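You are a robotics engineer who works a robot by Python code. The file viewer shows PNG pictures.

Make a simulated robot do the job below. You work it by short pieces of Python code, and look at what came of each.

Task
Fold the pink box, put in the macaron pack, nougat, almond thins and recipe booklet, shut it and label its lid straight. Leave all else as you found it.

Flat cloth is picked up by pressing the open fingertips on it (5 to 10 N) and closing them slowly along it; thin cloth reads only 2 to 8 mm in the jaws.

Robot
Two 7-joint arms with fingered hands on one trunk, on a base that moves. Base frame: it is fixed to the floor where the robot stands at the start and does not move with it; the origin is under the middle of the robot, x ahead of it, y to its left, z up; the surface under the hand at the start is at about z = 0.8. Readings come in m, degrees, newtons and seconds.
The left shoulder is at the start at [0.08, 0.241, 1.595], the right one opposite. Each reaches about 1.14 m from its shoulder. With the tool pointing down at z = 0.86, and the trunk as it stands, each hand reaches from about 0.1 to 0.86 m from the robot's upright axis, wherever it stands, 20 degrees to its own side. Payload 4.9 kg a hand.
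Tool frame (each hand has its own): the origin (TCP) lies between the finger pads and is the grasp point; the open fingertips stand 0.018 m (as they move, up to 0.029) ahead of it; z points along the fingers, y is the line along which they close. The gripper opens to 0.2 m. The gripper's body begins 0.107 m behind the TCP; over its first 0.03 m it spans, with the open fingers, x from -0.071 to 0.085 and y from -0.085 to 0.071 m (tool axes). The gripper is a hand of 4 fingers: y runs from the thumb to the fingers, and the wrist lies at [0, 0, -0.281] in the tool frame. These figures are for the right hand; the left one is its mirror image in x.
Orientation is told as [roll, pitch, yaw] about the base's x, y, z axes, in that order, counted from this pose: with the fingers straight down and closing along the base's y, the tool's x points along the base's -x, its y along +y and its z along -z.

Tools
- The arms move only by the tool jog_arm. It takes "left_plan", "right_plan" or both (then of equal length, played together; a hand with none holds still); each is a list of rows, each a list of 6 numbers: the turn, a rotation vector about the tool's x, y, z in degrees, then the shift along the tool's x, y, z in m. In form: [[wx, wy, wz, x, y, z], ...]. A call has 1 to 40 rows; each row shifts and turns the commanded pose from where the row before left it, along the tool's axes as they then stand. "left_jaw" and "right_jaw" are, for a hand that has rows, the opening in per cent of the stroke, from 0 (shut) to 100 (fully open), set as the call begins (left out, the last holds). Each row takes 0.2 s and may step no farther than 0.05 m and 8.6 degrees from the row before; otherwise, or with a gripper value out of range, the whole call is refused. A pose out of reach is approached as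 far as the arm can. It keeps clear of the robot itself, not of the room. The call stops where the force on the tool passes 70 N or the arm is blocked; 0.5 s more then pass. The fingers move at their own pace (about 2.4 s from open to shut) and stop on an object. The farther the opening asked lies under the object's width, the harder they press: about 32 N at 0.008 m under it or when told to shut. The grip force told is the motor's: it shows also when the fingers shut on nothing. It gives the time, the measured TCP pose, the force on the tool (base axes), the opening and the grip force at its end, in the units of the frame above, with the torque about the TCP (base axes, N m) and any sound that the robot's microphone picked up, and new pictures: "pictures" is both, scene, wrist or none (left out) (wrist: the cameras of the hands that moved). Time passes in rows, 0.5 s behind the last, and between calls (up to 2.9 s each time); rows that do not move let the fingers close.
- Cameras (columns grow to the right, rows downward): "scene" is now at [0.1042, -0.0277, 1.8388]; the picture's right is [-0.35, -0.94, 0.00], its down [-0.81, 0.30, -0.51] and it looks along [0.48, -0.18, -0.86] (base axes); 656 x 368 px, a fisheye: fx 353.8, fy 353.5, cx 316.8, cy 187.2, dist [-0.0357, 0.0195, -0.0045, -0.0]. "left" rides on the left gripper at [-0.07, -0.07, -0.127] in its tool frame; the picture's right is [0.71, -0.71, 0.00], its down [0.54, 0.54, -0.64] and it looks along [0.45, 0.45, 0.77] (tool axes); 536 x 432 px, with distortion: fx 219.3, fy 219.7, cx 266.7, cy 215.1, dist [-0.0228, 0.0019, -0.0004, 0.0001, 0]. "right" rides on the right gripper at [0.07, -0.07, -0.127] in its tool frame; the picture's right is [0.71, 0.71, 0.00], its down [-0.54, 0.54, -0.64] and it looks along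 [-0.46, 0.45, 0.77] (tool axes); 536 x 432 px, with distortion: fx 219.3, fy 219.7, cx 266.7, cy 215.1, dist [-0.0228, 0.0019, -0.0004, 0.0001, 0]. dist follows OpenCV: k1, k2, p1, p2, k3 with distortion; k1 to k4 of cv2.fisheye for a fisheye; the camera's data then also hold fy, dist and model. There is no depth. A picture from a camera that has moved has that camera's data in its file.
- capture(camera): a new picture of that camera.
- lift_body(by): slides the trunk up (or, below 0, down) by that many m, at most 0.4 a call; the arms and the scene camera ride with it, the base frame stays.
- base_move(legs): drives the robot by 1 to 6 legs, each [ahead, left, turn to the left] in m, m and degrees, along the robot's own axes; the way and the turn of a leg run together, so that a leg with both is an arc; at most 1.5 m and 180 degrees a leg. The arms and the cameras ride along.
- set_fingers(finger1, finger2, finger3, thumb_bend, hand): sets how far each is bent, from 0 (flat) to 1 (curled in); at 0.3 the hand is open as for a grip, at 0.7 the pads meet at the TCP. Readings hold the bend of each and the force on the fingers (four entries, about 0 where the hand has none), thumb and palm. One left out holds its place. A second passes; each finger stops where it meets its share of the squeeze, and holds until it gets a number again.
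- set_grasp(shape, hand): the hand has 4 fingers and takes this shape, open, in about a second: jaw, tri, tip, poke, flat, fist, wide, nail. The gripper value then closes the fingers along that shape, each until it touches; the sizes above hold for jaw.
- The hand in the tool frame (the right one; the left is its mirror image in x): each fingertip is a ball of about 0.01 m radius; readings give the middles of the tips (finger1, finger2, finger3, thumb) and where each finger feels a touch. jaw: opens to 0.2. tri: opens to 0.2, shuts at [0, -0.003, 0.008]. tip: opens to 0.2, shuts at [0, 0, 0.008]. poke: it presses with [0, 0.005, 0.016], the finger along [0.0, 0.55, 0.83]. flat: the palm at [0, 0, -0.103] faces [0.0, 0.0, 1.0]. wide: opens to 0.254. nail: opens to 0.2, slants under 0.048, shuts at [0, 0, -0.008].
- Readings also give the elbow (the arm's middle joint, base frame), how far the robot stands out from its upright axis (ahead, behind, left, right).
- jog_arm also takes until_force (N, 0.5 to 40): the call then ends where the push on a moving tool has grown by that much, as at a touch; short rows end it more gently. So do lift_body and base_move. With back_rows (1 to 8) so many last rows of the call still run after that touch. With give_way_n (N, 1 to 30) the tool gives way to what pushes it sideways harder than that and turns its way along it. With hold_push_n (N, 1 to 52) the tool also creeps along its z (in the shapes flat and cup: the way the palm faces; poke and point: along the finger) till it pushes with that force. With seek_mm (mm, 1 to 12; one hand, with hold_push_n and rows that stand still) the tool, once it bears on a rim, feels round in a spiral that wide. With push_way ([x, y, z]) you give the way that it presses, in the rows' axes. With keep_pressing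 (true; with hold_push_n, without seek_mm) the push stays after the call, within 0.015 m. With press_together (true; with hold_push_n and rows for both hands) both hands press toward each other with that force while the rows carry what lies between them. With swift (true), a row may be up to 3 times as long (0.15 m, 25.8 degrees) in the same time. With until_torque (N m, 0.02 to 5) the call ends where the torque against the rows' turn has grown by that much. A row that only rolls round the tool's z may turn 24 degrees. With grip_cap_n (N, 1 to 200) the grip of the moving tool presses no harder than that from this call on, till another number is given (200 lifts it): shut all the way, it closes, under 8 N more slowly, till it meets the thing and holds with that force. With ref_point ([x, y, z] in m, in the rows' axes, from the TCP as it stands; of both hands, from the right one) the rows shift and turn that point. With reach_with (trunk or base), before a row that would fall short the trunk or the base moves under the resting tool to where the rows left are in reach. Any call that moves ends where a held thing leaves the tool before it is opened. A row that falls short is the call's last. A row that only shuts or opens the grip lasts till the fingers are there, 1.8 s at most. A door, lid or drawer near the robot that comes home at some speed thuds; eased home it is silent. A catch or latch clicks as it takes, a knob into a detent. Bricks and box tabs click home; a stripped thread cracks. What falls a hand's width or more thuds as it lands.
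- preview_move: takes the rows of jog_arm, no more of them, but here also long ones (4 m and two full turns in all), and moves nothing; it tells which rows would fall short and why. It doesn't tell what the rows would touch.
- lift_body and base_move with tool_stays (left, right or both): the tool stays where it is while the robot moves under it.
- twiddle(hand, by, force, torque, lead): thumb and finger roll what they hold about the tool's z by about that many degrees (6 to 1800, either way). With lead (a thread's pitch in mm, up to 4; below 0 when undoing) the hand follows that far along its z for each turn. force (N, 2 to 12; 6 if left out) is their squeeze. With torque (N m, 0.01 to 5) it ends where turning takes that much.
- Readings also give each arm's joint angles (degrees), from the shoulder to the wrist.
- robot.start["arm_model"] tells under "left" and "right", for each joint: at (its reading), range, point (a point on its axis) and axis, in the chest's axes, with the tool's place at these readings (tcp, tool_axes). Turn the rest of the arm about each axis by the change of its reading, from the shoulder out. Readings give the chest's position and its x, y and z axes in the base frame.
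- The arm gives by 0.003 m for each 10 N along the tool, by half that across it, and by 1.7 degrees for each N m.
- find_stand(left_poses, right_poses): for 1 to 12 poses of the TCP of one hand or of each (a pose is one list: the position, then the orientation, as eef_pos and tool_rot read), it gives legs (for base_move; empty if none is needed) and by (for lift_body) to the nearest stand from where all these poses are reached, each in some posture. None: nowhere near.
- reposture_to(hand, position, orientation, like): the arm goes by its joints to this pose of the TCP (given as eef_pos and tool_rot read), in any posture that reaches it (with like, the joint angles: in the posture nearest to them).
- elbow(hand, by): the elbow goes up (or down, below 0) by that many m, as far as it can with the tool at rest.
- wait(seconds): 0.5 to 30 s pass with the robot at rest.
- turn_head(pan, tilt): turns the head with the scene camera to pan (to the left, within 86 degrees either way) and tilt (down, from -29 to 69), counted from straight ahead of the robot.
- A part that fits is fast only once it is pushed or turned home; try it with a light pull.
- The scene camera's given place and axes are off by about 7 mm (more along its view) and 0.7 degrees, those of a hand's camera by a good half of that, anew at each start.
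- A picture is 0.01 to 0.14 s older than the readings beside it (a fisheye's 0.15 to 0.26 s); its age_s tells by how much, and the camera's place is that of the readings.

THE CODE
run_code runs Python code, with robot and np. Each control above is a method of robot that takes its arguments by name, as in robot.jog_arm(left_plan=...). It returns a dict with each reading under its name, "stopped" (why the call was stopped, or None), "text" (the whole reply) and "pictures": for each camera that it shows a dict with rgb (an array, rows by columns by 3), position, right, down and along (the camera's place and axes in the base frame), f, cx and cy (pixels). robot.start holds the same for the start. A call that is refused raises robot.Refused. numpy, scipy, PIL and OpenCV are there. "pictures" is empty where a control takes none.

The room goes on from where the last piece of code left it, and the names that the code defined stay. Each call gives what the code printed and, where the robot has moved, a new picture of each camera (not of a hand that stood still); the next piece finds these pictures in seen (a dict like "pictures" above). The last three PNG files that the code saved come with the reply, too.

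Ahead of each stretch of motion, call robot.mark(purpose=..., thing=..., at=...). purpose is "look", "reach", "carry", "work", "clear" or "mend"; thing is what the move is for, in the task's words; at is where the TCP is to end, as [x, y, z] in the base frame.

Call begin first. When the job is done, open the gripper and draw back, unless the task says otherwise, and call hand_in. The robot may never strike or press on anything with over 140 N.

Request:
begin()

```text
The code runs in /workdir/runs/start0.
t: 0.0
left_eef_pos: [0.5852, 0.0562, 1.0228]
left_tool_rot: [0.1, 0.1, 0.0]
left_force: [-0.1, 0.2, 0.5]
left_torque: [0.02, -0.01, 0.01]
left_grip_width: 0.2
left_finger_force: 0.2
left_shape: jaw
left_bend: [0.3, 0.3, 0.3, 0.3]
left_finger forces: [0.0, 0.0, 0.1, 0.1, 0.1, 0.0]
left_fingertips: [[-0.1096, -0.0007, 0.0086], [-0.0008, 0.1104, 0.0082], [0.1099, 0.0, 0.0084], [-0.0002, -0.1101, 0.0076]]
left_joint angles: [-18.0, 13.1, -2.5, 102.1, 0.6, -115.0, 110.6]
left_elbow: [0.2119, 0.1952, 1.1683]
right_eef_pos: [0.6169, -0.5375, 0.9636]
right_tool_rot: [0.1, 0.1, 0.0]
right_force: [0.0, -0.4, 0.2]
right_torque: [-0.02, 0.01, 0.0]
right_grip_width: 0.1999
right_finger_force: 0.1
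right_shape: jaw
right_bend: [0.3, 0.3, 0.3, 0.3]
right_finger forces: [0.0, 0.0, 0.0, 0.0, 0.0, 0.0]
right_fingertips: [[0.1096, 0.0003, 0.0085], [0.0007, 0.109, 0.0081], [-0.1087, 0.0003, 0.0083], [-0.0001, -0.1098, 0.008]]
right_joint angles: [17.5, 21.3, 15.9, 82.9, -5.8, -103.3, -123.7]
right_elbow: [0.2691, -0.3116, 1.1918]
trunk travel left (down, up): [-0.612, 0.228]
robot x, y, heading: [-0.0022, 0.0003, -0.2]
stands out: [0.736, 0.3, 0.337, 0.658]
chest position: [0.0064, -0.0017, 1.5947]
chest axes: [[1.0, 0.0, -0.0038], [0.0, 1.0, 0.0014], [0.0038, -0.0014, 1.0]]
head pan, tilt: [-20.5, 59.1]
at 0 s; pictures: scene, right, left
```

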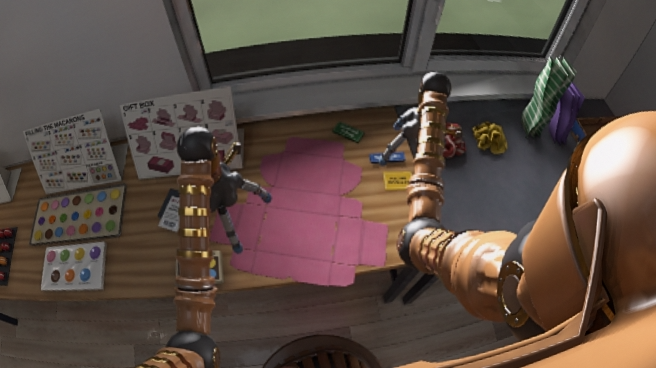

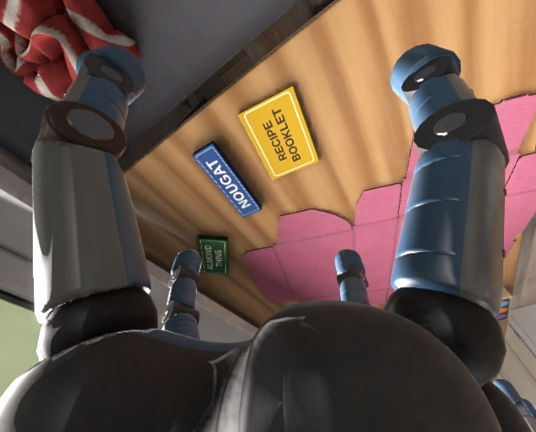

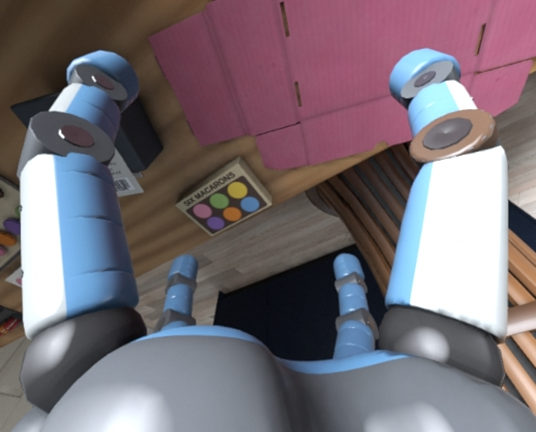

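```python
import numpy as np, cv2, pickle, os
from PIL import Image
print(robot.start.keys())
for k,v in robot.start['pictures'].items():
    print(k,{a:(b if a!='rgb' else b.shape) for a,b in v.items()})
print(robot.start['arm_model'])
def up(img,box,s,name):
    x0,y0,x1,y1=box
    im=Image.fromarray(img[y0:y1,x0:x1]).resize(((x1-x0)*s,(y1-y0)*s),Image.BICUBIC); im.save(name)
P=robot.start['pictures']
up(P['scene']['rgb'],(0,70,260,300),4,'a.png')
up(P['scene']['rgb'],(190,100,450,310),4,'b.png')
print(os.getcwd(), os.listdir('.'))
```

```text
dict_keys(['stopped', 'text', 't', 'left_eef_pos', 'left_tool_rot', 'left_force', 'left_torque', 'left_grip_width', 'left_finger_force', 'left_shape', 'left_bend', 'left_finger forces', 'left_fingertips', 'left_joint angles', 'left_elbow', 'right_eef_pos', 'right_tool_rot', 'right_force', 'right_torque', 'right_grip_width', 'right_finger_force', 'right_shape', 'right_bend', 'right_finger forces', 'right_fingertips', 'right_joint angles', 'right_elbow', 'trunk travel left (down, up)', 'robot x, y, heading', 'stands out', 'chest position', 'chest axes', 'head pan, tilt', 'pictures', 'arm_model'])
scene {'position': array([ 0.1042, -0.0277,  1.8388]), 'right': array([-0.3506, -0.9365,  0.    ]), 'down': array([-0.8056,  0.3016, -0.5099]), 'along': array([ 0.4775, -0.1788, -0.8602]), 'f': 353.8, 'cx': 316.8, 'cy': 187.2, 'fy': 353.5, 'dist': array([-0.0357,  0.0195, -0.0045, -0.    ]), 'model': 'fisheye', 'age_s': 0.234, 'rgb': (368, 656, 3)}
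right {'position': array([ 0.546 , -0.6076,  1.092 ]), 'right': array([-0.7069,  0.7073,  0.0016]), 'down': array([0.5429, 0.541 , 0.6423]), 'along': array([ 0.4535,  0.455 , -0.7664]), 'f': 219.3, 'cx': 266.7, 'cy': 215.1, 'fy': 219.7, 'dist': array([-0.0228,  0.0019, -0.0004,  0.0001,  0.    ]), 'model': 'radial', 'age_s': 0.032, 'rgb': (432, 536, 3)}
left {'position': array([ 0.655 , -0.0128,  1.1496]), 'right': array([-0.7067, -0.7075,  0.0012]), 'down': array([-0.5404,  0.5408,  0.6446]), 'along': array([-0.4567,  0.4548, -0.7646]), 'f': 219.3, 'cx': 266.7, 'cy': 215.1, 'fy': 219.7, 'dist': array([-0.0228,  0.0019, -0.0004,  0.0001,  0.    ]), 'model': 'radial', 'age_s': 0.029, 'rgb': (432, 536, 3)}
{'left': {'at': [-17.99, 13.07, -2.47, 102.08, 0.58, -114.98, 110.65], 'range': [[-107.0, 107.0], [-66.0, 124.0], [-147.0, 147.0], [2.0, 147.0], [-164.0, 164.0], [-115.0, 115.0], [-172.0, 172.0]], 'point': [[0.0736, 0.2433, 0.1104], [0.074, 0.2431, 0.0001], [0.1033, 0.2336, -0.1305], [0.2095, 0.1972, -0.4256], [0.338, 0.1492, -0.4064], [0.5753, 0.0597, -0.2862], [0.5757, 0.0596, -0.3562]], 'axis': [[-0.0038, 0.0014, 1.0], [-0.3089, -0.9511, 0.0002], [-0.2187, 0.0712, 0.9732], [-0.3486, -0.9372, -0.0098], [-0.8455, 0.3189, -0.4284], [-0.3526, -0.9358, -0.0006], [-0.0065, 0.0018, 1.0]], 'slides': [False, False, False, False, False, False, False], 'tcp': [0.5771, 0.0592, -0.5669], 'tool_axes': [[-1.0, 0.0, -0.0065], [0.0, 1.0, -0.0018], [0.0065, -0.0018, -1.0]]}, 'right': {'at': [17.45, 21.32, 15.9, 82.9, -5.8, -103.26, -123.65], 'range': [[-107.0, 107.0], [-66.0, 124.0], [-147.0, 147.0], [2.0, 147.0], [-164.0, 164.0], [-115.0, 115.0], [-172.0, 172.0]], 'point': [[0.0736, -0.2386, 0.1111], [0.074, -0.2387, 0.0008], [0.121, -0.2535, -0.124], [0.2626, -0.31, -0.4006], [0.3798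, -0.383, -0.4095], [0.6068, -0.5344, -0.3434], [0.6073, -0.5345, -0.4134]], 'axis': [[0.0038, -0.0014, -1.0], [-0.2999, -0.954, 0.0002], [0.3503, -0.1103, -0.9301], [-0.5315, -0.8411, -0.1004], [0.8086, -0.5391, 0.2355], [-0.5543, -0.8323, -0.0021], [0.0064, -0.0017, -1.0]], 'slides': [False, False, False, False, False, False, False], 'tcp': [0.6086, -0.5348, -0.6241], 'tool_axes': [[-1.0, 0.0001, -0.0064], [0.0002, 1.0, -0.0017], [0.0064, -0.0017, -1.0]]}}
/workdir/runs/start0 ['now.json', '.link', '.new', 'a.png', '.mark', '.shown', 'printed.txt', 'pics', 'b.png']
at 0 s; pictures: a.png, b.png
```

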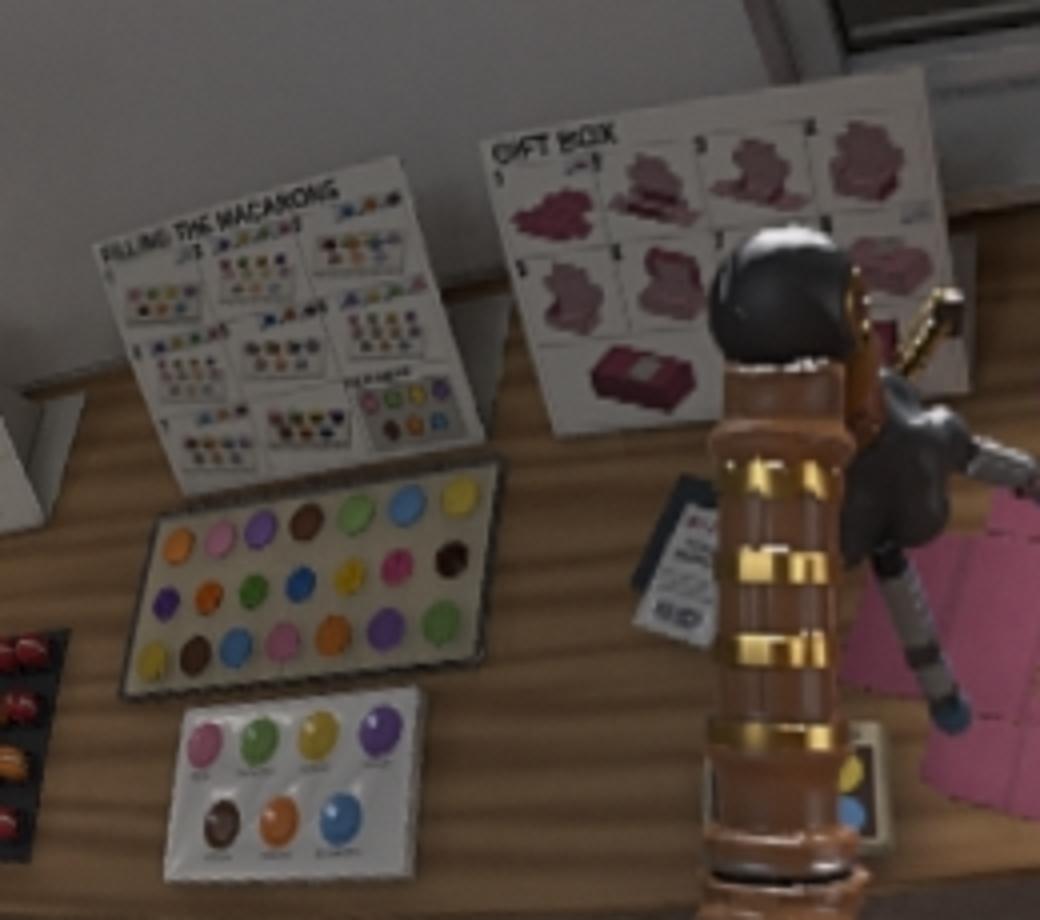

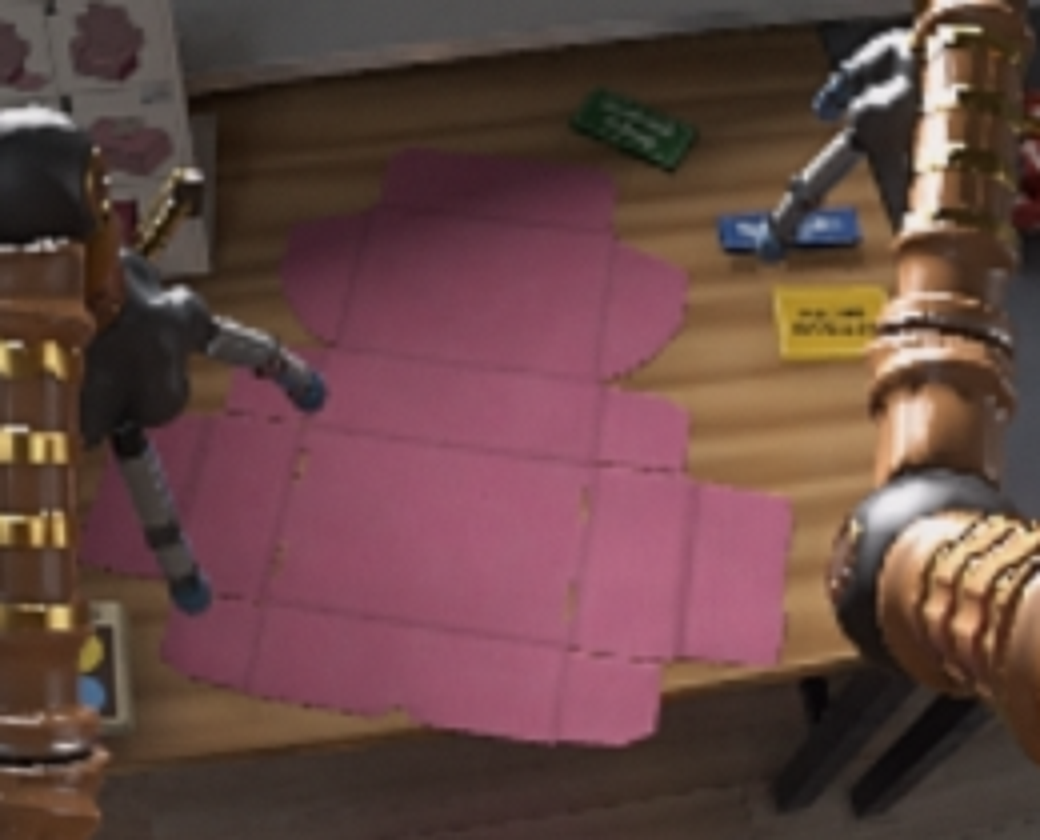

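```python
lib = r'''
import numpy as np, cv2
from PIL import Image
from scipy.spatial.transform import Rotation as Rot
def camR(c): return np.array([c['right'],c['down'],c['along']],float)
def proj(c,X):
    X=np.asarray(X,float); sh=X.shape[:-1]
    p=(X.reshape(-1,3)-np.asarray(c['position']))@camR(c).T
    d=np.asarray(c['dist'],float)
    if c['model']=='fisheye':
        r=np.hypot(p[:,0],p[:,1]); th=np.arctan2(r,p[:,2])
        td=th*(1+d[0]*th**2+d[1]*th**4+d[2]*th**6+d[3]*th**8)
        s=td/np.maximum(r,1e-9); x=p[:,0]*s; y=p[:,1]*s
    else:
        z=np.maximum(p[:,2],1e-3); a=p[:,0]/z; b=p[:,1]/z; r2=np.minimum(a*a+b*b,20)
        k=1+d[0]*r2+d[1]*r2**2+d[4]*r2**3
        x=a*k+2*d[2]*a*b+d[3]*(r2+2*a*a); y=b*k+d[2]*(r2+2*b*b)+2*d[3]*a*b
    return np.stack([c['f']*x+c['cx'],c['fy']*y+c['cy']],-1).reshape(sh+(2,))
def ray(c,uv):
    uv=np.asarray(uv,float).reshape(-1,1,2)
    K=np.array([[c['f'],0,c['cx']],[0,c['fy'],c['cy']],[0,0,1]])
    d=np.asarray(c['dist'],float)
    n=(cv2.fisheye.undistortPoints(uv,K,d) if c['model']=='fisheye' else cv2.undistortPoints(uv,K,d)).reshape(-1,2)
    v=np.c_[n,np.ones(len(n))]@camR(c)
    return v/np.linalg.norm(v,axis=1,keepdims=True)
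def onz(c,uv,z):
    v=ray(c,uv); p=np.asarray(c['position']); t=(z-p[2])/v[:,2]
    return np.squeeze(p+v*t[:,None])
def tri(obs):
    A=np.zeros((3,3)); b=np.zeros(3); L=[]
    for c,uv in obs:
        v=ray(c,uv)[0]; M=np.eye(3)-np.outer(v,v); A+=M; b+=M@np.asarray(c['position']); L.append((M,np.asarray(c['position'])))
    X=np.linalg.solve(A,b)
    return X,[float(np.linalg.norm(M@(X-p))) for M,p in L]
def up(img,box,s,name,gam=1.0):
    x0,y0,x1,y1=box
    a=img[y0:y1,x0:x1]
    if gam!=1: a=(255*(a/255.)**gam).astype(np.uint8)
    Image.fromarray(a).resize((int((x1-x0)*s),int((y1-y0)*s)),Image.BICUBIC).save(name)
def top(c,z,xr,yr,res=0.001,name=None,grid=0.05,gam=1.0):
    xs=np.arange(xr[1],xr[0],-res); ys=np.arange(yr[1],yr[0],-res)
    Y,X=np.meshgrid(ys,xs)
    uv=proj(c,np.stack([X,Y,np.full_like(X,z)],-1)).astype(np.float32)
    im=cv2.remap(c['rgb'],uv[...,0],uv[...,1],cv2.INTER_CUBIC)
    if gam!=1: im=(255*(im/255.)**gam).astype(np.uint8)
    if grid:
        for x in np.arange(np.ceil(xr[0]/grid)*grid,xr[1],grid):
            r=int(round((xr[1]-x)/res)); cv2.putText(im,'%.2f'%x,(2,r-2),0,0.4,(255,255,255),1)
            for y in np.arange(np.ceil(yr[0]/grid)*grid,yr[1],grid):
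                cc=int(round((yr[1]-y)/res)); cv2.drawMarker(im,(cc,r),(0,255,255),0,5,1)
        for y in np.arange(np.ceil(yr[0]/grid)*grid,yr[1],grid):
            cc=int(round((yr[1]-y)/res)); cv2.putText(im,'%.2f'%y,(cc-15,12),0,0.4,(255,255,255),1)
    if name: Image.fromarray(im).save(name)
    return im
R0=np.diag([-1.,1,-1])
def rpy2R(r): return Rot.from_euler('xyz',r,degrees=True).as_matrix()@R0
def R2rpy(R): return Rot.from_matrix(R@R0.T).as_euler('xyz',degrees=True)
'''
open('lib.py','w').write(lib); exec(lib)
np.set_printoptions(precision=4,suppress=True)
P0=robot.start['pictures']
top(P0['scene'],0.8,(0.3,0.95),(-0.6,0.4),0.001,'a.png',gam=0.7)
top(P0['left'],0.8,(0.3,0.95),(-0.6,0.4),0.001,'b.png')
top(P0['right'],0.8,(0.3,0.95),(-0.6,0.4),0.001,'c.png')
```

```text
at 0 s; pictures: a.png, b.png, c.png
```

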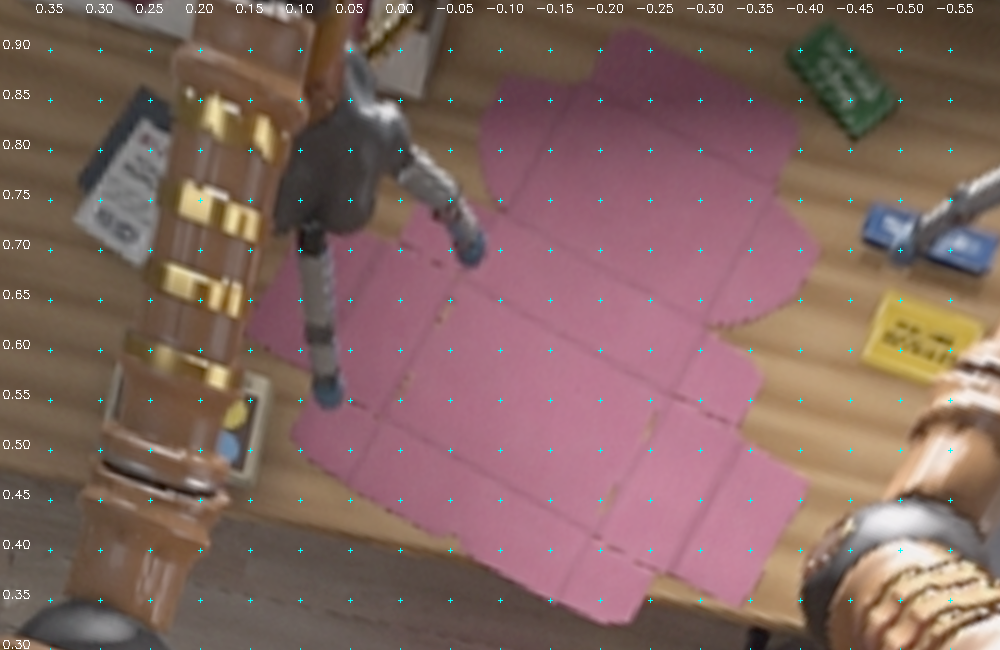

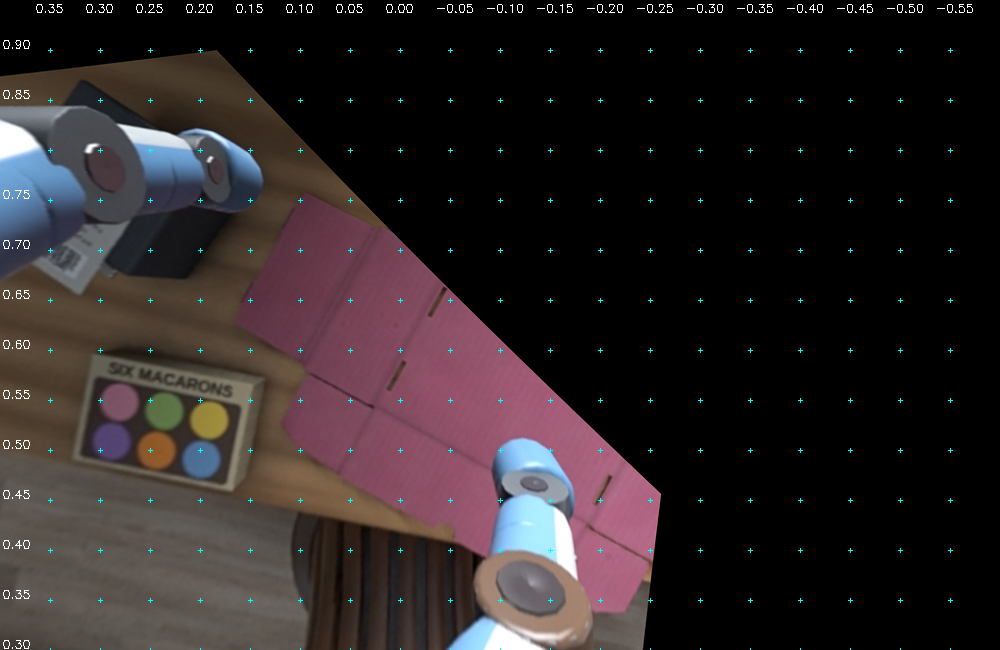

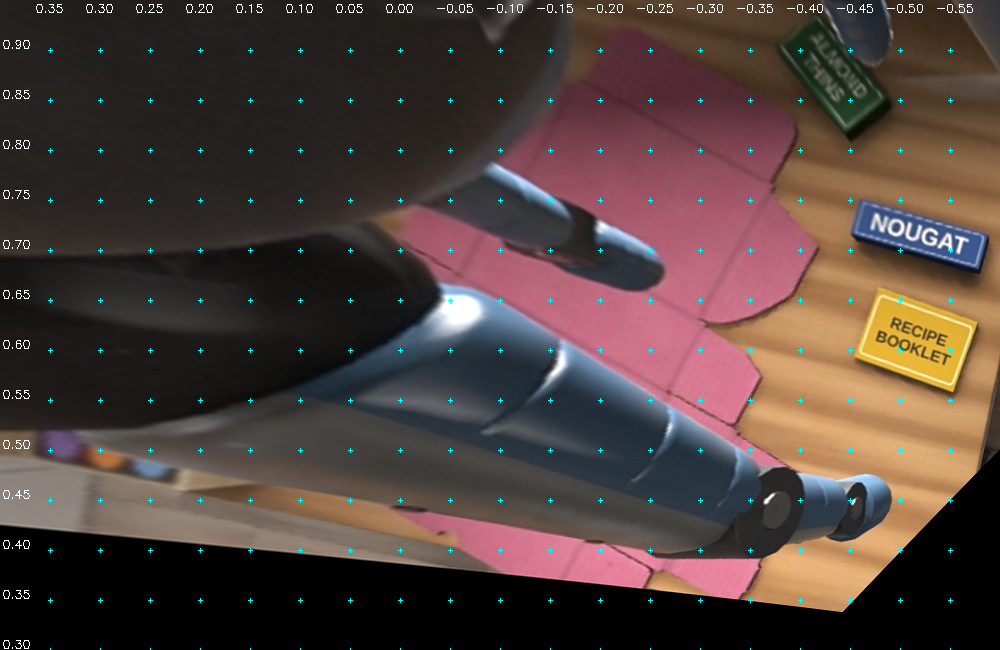

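```python
def avg(cam,n=8):
    L=[]
    for i in range(n):
        r=robot.capture(camera=cam); c=r['pictures'][cam]; L.append(c['rgb'].astype(float))
    c=dict(c); c['rgb']=np.clip(np.mean(L,0),0,255).astype(np.uint8); return c
A0={k:avg(k) for k in ['scene','left','right']}
up(A0['left']['rgb'],(130,0,400,240),4,'a.png',0.8)
up(A0['right']['rgb'],(180,70,450,320),4,'b.png')
up(A0['scene']['rgb'],(115,80,250,190),8,'c.png',0.7)
```

```text
at 0 s; pictures: a.png, b.png, c.png
```

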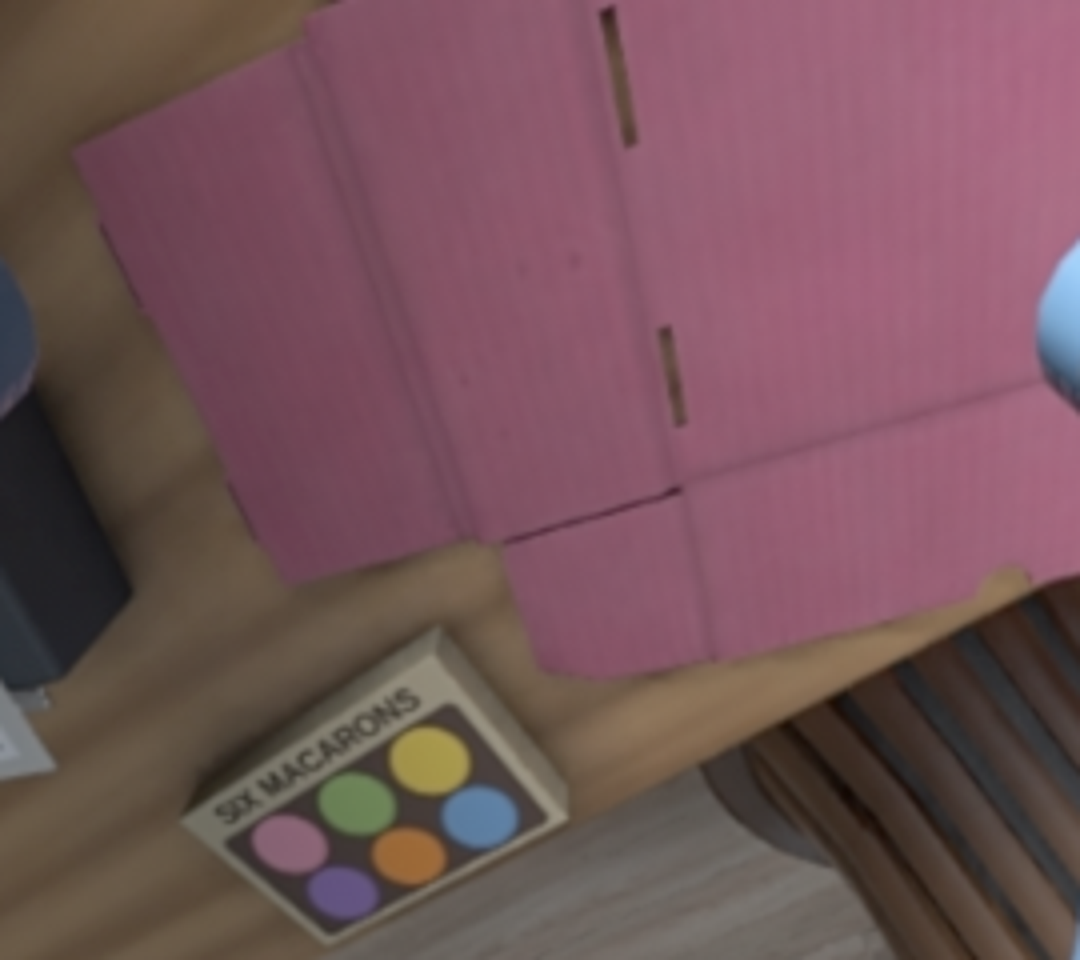

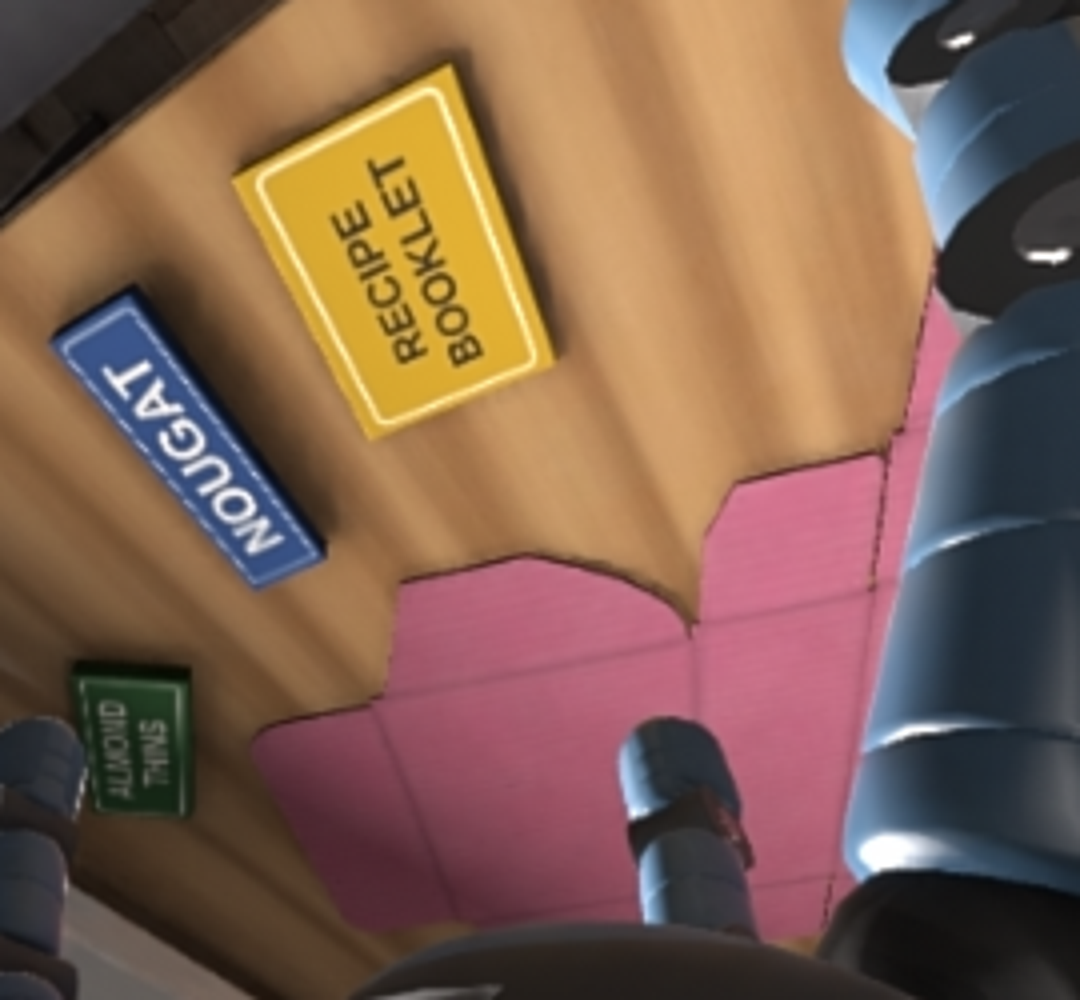

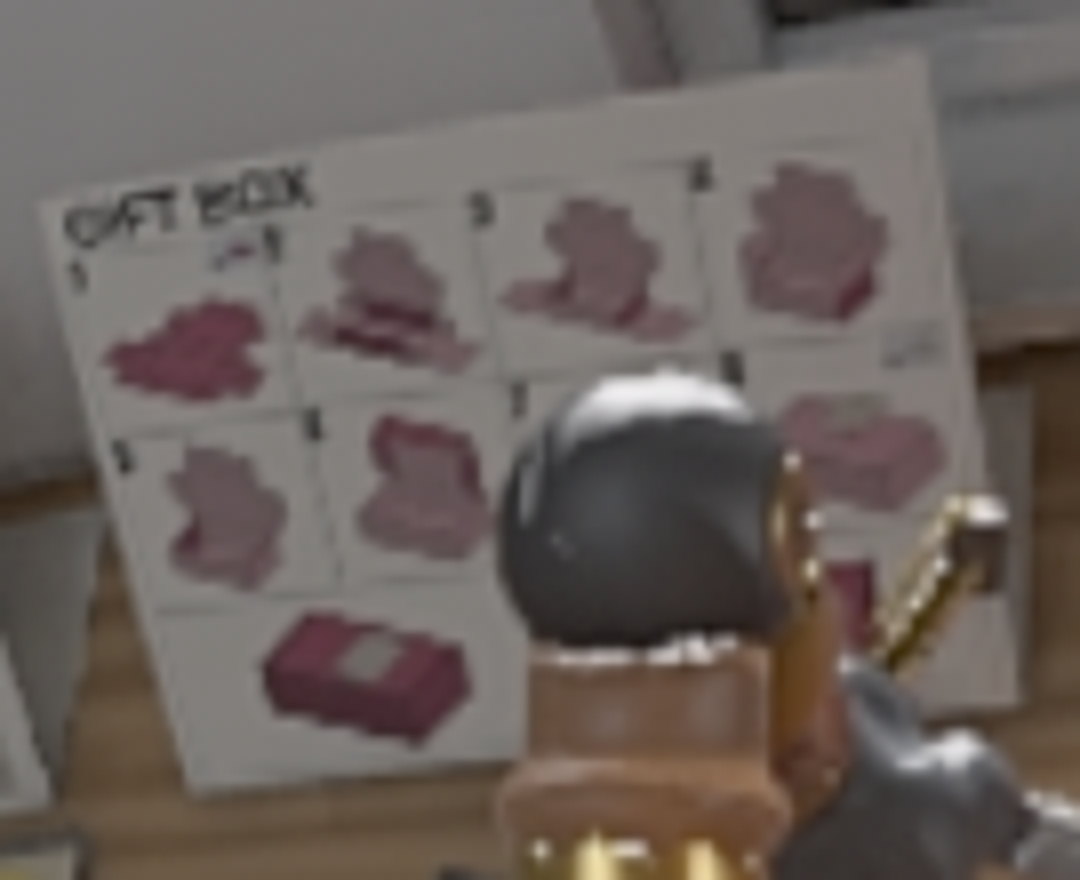

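```python
S,Lc,Rc=A0['scene'],A0['left'],A0['right']
f=lambda p,x0,y0,s=4:((p[0]+0.5)/s-0.5+x0,(p[1]+0.5)/s-0.5+y0)
# correspondences scene(b.png crop 190,100) / left (130,0) / right (180,70)
pairs={'baseFL':[(S,f((261,600),190,100)),(Lc,f((681,488),130,0))],
'earFL_out':[(S,f((160,660),190,100)),(Lc,f((540,668),130,0))],
'innerL_front':[(S,f((78,567),190,100)),(Lc,f((290,584),130,0))],
'wingR_tip':[(S,f((688,272),190,100)),(Rc,f((401,580),180,70))],
'lidR_hinge':[(S,f((604,380),190,100)),(Rc,f((693,628),180,70))],
'earBR':[(S,f((688,412),190,100)),(Rc,f((736,483),180,70))],
'book1':[(S,f((775,287),190,100)),(Rc,f((372,440),180,70))],
'book2':[(S,f((781,357),190,100)),(Rc,f((556,362),180,70))],
}
for k,o in pairs.items(): print(k,*tri(o))
top(S,0.8,(0.3,0.95),(-0.45,0.2),0.0006,'a.png',gam=0.7)
top(Lc,0.8,(0.3,0.9),(-0.28,0.38),0.0006,'b.png',gam=0.8)
```

```text
baseFL [0.5394 0.0238 0.7897] [0.0036440878492939722, 0.003644087849293959]
earFL_out [0.5207 0.1188 0.7846] [0.005946502269462728, 0.005946502269462683]
innerL_front [0.6233 0.1655 0.785 ] [0.006885332066596427, 0.00688533206659656]
wingR_tip [ 0.7001 -0.4205  0.8023] [0.0005206183096913123, 0.0005206183096910526]
lidR_hinge [ 0.6249 -0.3078  0.8035] [0.0012296197429428554, 0.0012296197429429079]
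earBR [ 0.5723 -0.3626  0.8013] [0.0009106908037217716, 0.00091069080372186]
book1 [ 0.6556 -0.4835  0.8112] [0.0021582119067105683, 0.002158211906710476]
book2 [ 0.5906 -0.4583  0.8066] [0.001473483614061228, 0.0014734836140614456]
at 0 s; pictures: a.png, b.png
```

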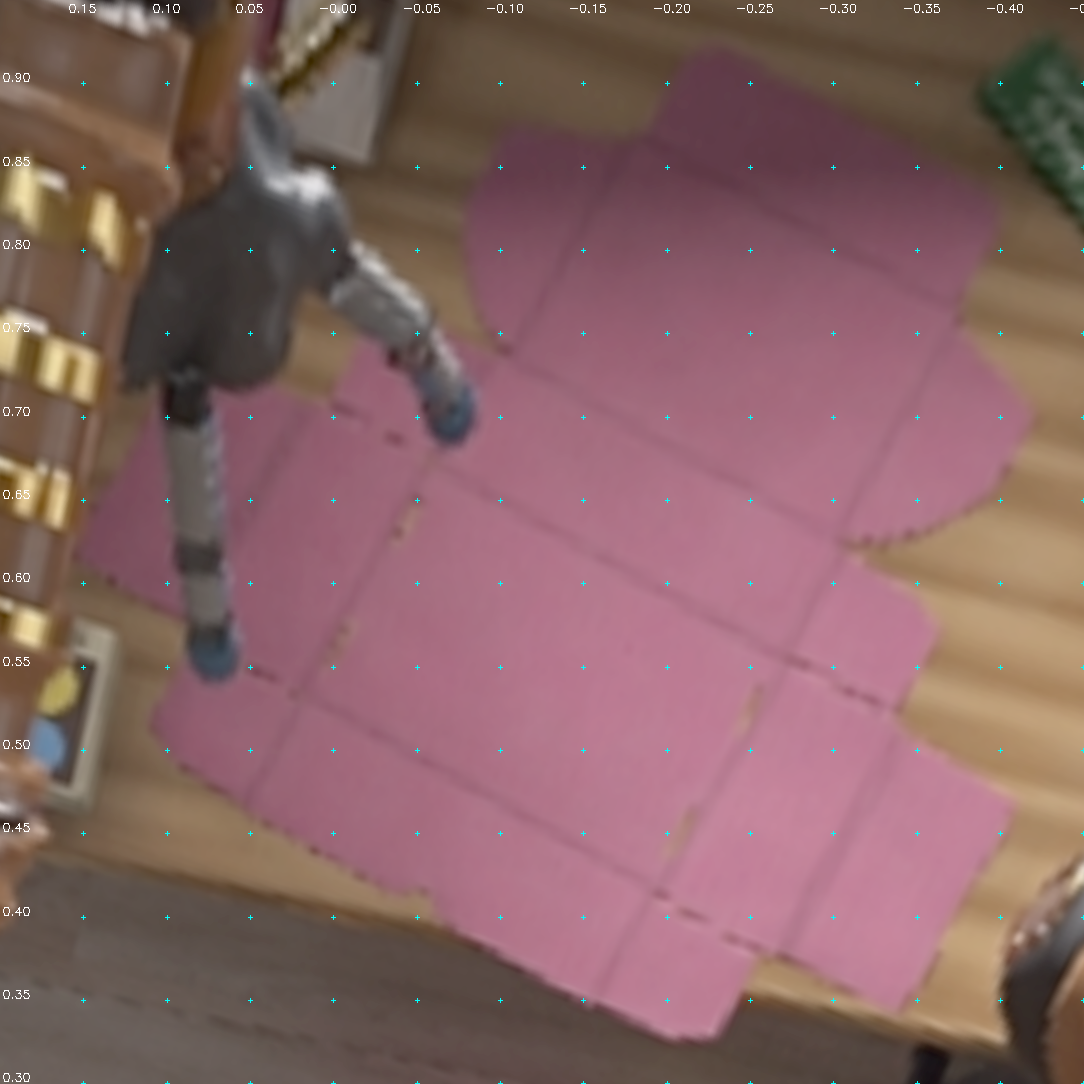

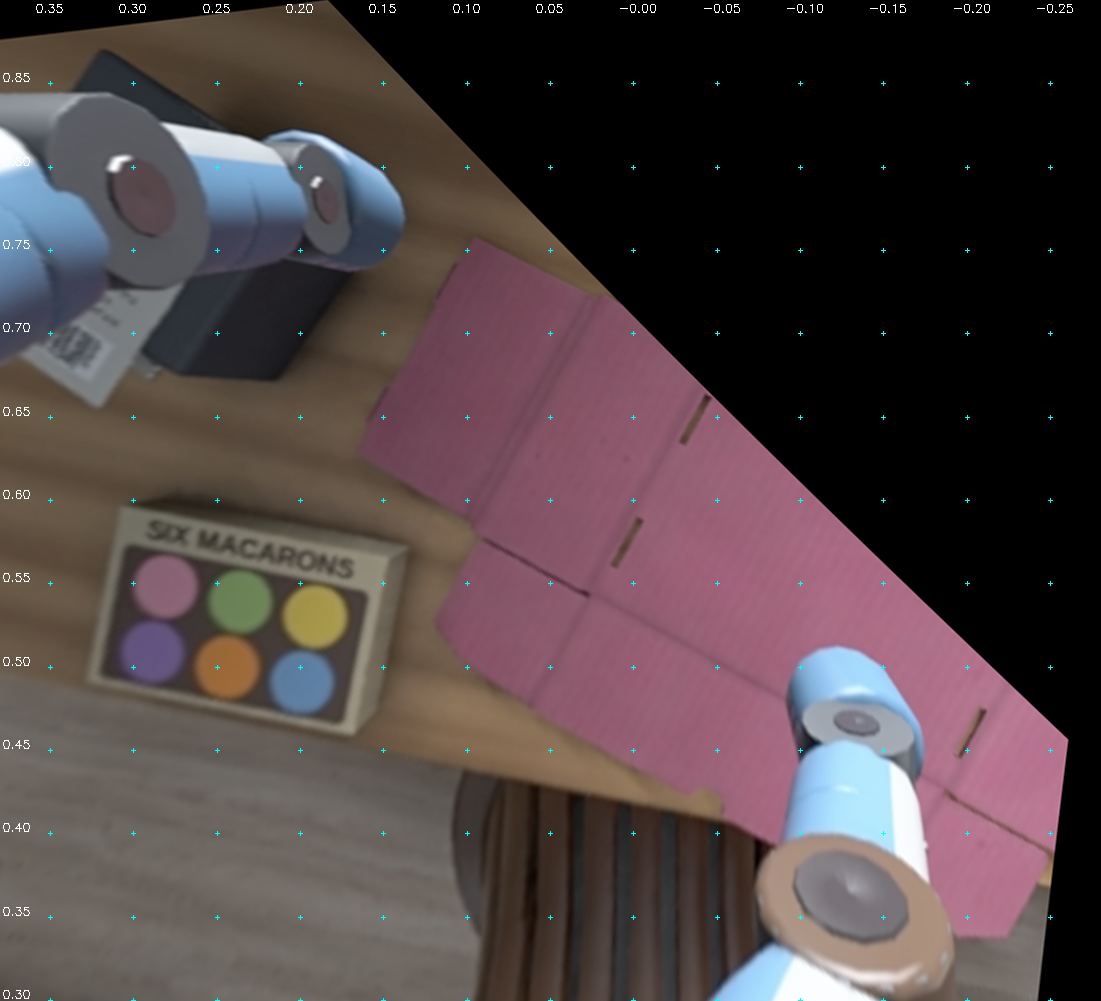

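```python
robot.mark(purpose='look',thing='table edge and the chair before it',at=[0.5852,0.0562,1.0228])
r=robot.turn_head(pan=-12,tilt=69)
S1=avg('scene')
up(S1['rgb'],(200,150,500,368),3.5,'a.png',0.55)
up(A0['left']['rgb'],(280,120,536,432),3.3,'b.png',0.7)
print({k:v for k,v in S1.items() if k!='rgb'})
```

```text
{'position': array([ 0.0947, -0.0147,  1.8278]), 'right': array([-0.2069, -0.9784, -0.0006]), 'down': array([-0.9132,  0.1933, -0.3587]), 'along': array([ 0.351 , -0.0737, -0.9335]), 'f': 353.8, 'cx': 316.8, 'cy': 187.2, 'fy': 353.5, 'dist': array([-0.0357,  0.0195, -0.0045, -0.    ]), 'model': 'fisheye', 'age_s': 0.206}
at 1 s; pictures: scene, a.png, b.png
```

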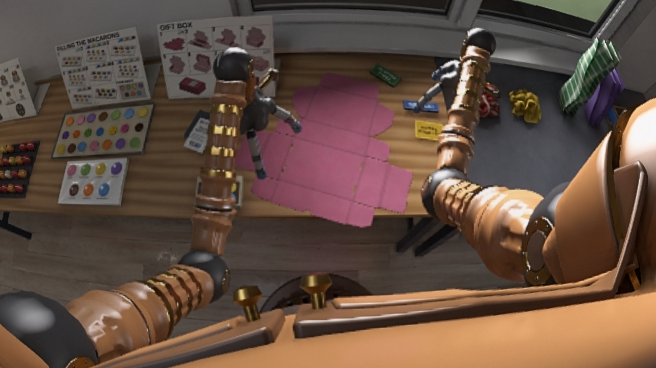

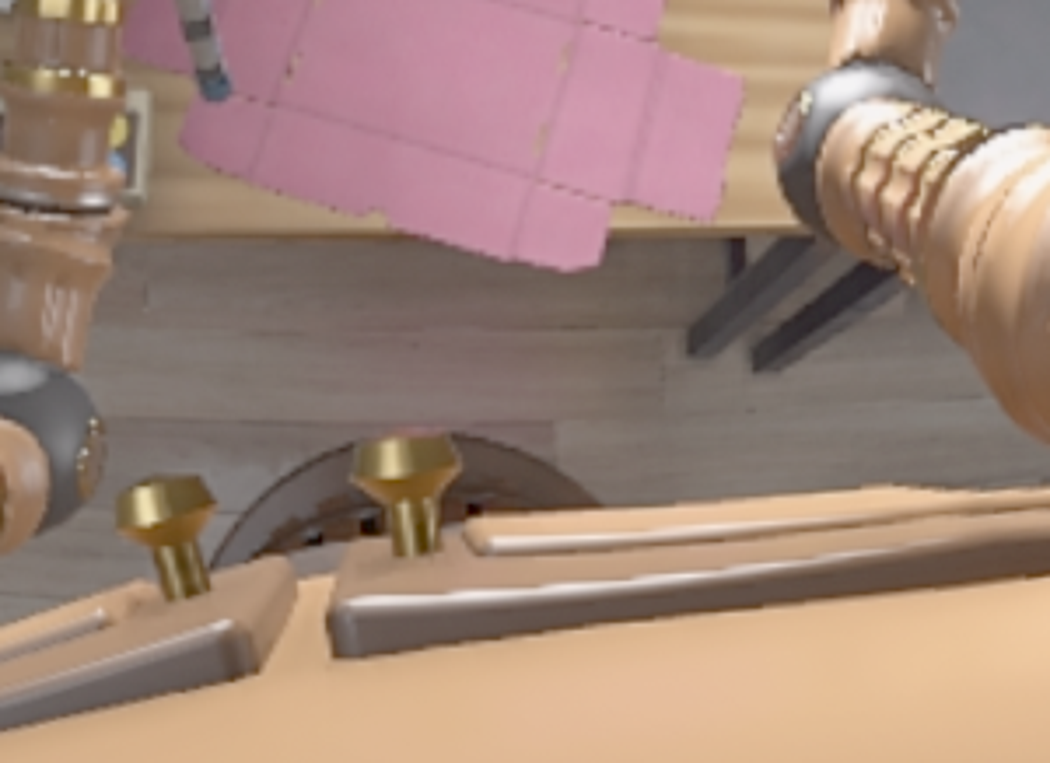

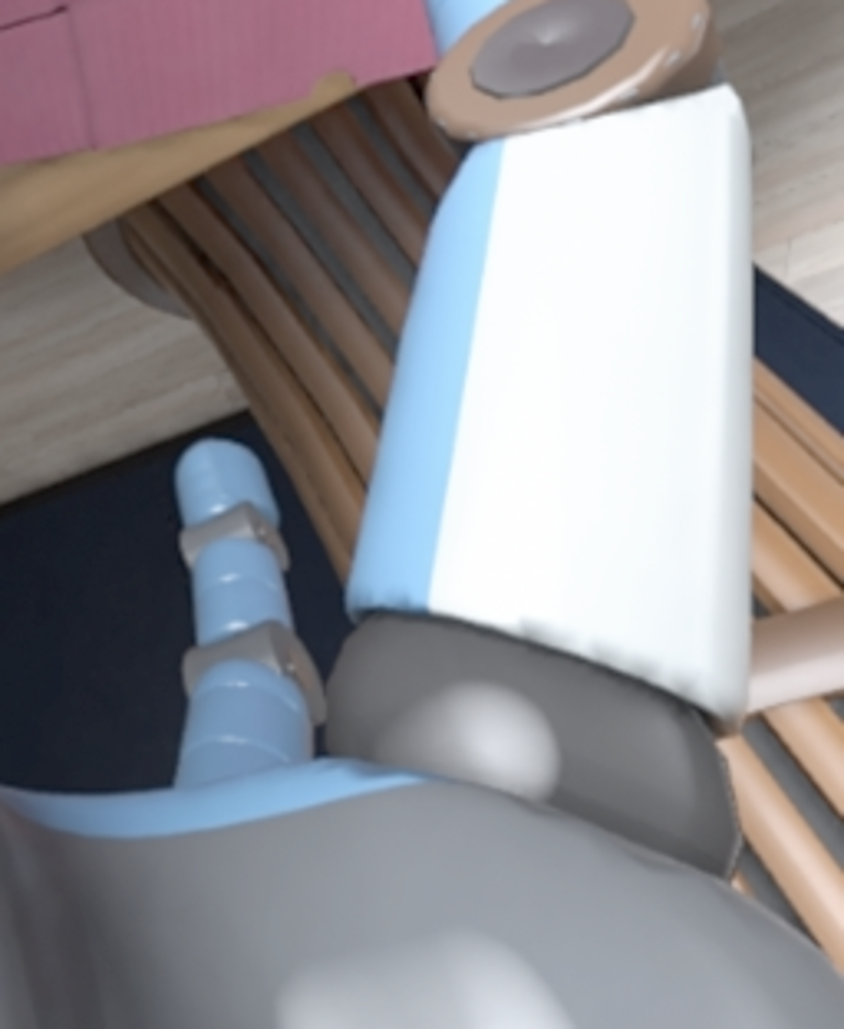

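```python
up(S1['rgb'],(150,8,285,108),8,'a.png',0.7)
lib2 = r'''
AM=robot.start['arm_model']
def chest(st): return np.array(st['chest position']),np.array(st['chest axes']).T
def fk(side,q,st,pts=False):
    m=AM[side]; T=np.eye(4); P=[]; AX=[]
    for i in range(7):
        p=np.array(m['point'][i]); a=np.array(m['axis'][i]); a=a/np.linalg.norm(a)
        P.append(T[:3,:3]@p+T[:3,3]); AX.append(T[:3,:3]@a)
        R=Rot.from_rotvec(a*np.radians(q[i]-m['at'][i])).as_matrix()
        M=np.eye(4); M[:3,:3]=R; M[:3,3]=p-R@p; T=T@M
    c,C=chest(st)
    pos=c+C@(T[:3,:3]@np.array(m['tcp'])+T[:3,3]); R=C@T[:3,:3]@np.array(m['tool_axes']).T
    if pts: return pos,R,np.array([c+C@p for p in P]),np.array([C@a for a in AX])
    return pos,R
def ik(side,pos,R,st,q0,it=150):
    q=np.array(q0,float); rg=np.array(AM[side]['range'])
    for k in range(it):
        p,Rc,P,AX=fk(side,q,st,True)
        e=np.r_[pos-p,0.3*Rot.from_matrix(R@Rc.T).as_rotvec()]
        if np.linalg.norm(e)<2e-4: break
        J=np.r_[np.cross(AX,p-P).T,0.3*AX.T]
        n=np.linalg.norm(e); e2=e*min(1,0.05/n)
        free=np.ones(7,bool)
        for _ in range(3):
            Jf=J*free
            dq=np.degrees(Jf.T@np.linalg.solve(Jf@Jf.T+1e-4*np.eye(6),e2))
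            bad=((q+dq<rg[:,0]+1)&(dq<0))|((q+dq>rg[:,1]-1)&(dq>0))
            if not (bad&free).any(): break
            free&=~bad
        q=np.clip(q+dq*free,rg[:,0],rg[:,1])
    return q,np.linalg.norm(e)
'''
open('lib2.py','w').write(lib2); exec(lib2)
ST=r
for s in ['left','right']:
    p,R,P,AX=fk(s,ST[s+'_joint angles'],ST,True); print(p,ST[s+'_eef_pos'],R2rpy(R)); print(P)
print(robot.preview_move(right_plan=[[0,0,0,0.1,0.1,0.1]])['text'])
```

```text
[0.5815 0.0584 1.0254] [0.5855, 0.0562, 1.0227] [ 0.0771 -0.1172 -0.0547]
[[0.0805 0.2414 1.7052]
 [0.0805 0.2414 1.5949]
 [0.1094 0.2321 1.4642]
 [0.2146 0.196  1.1687]
 [0.3431 0.1479 1.1872]
 [0.5809 0.058  1.3061]
 [0.581  0.0581 1.2361]]
[ 0.6129 -0.536   0.9677] [0.6171, -0.5374, 0.9637] [ 0.0341 -0.1079  0.0013]
[[ 0.0805 -0.2405  1.7052]
 [ 0.0805 -0.2404  1.5949]
 [ 0.1272 -0.2551  1.47  ]
 [ 0.2681 -0.3115  1.1929]
 [ 0.3852 -0.3845  1.1834]
 [ 0.6123 -0.5362  1.2484]
 [ 0.6125 -0.5362  1.1784]]
every row is in reach
right fingertips at the last pose, as now bent (base frame): [[0.406, -0.436, 0.858], [0.515, -0.327, 0.858], [0.624, -0.436, 0.858], [0.515, -0.546, 0.858]]
at 1 s; pictures: scene, a.png
```

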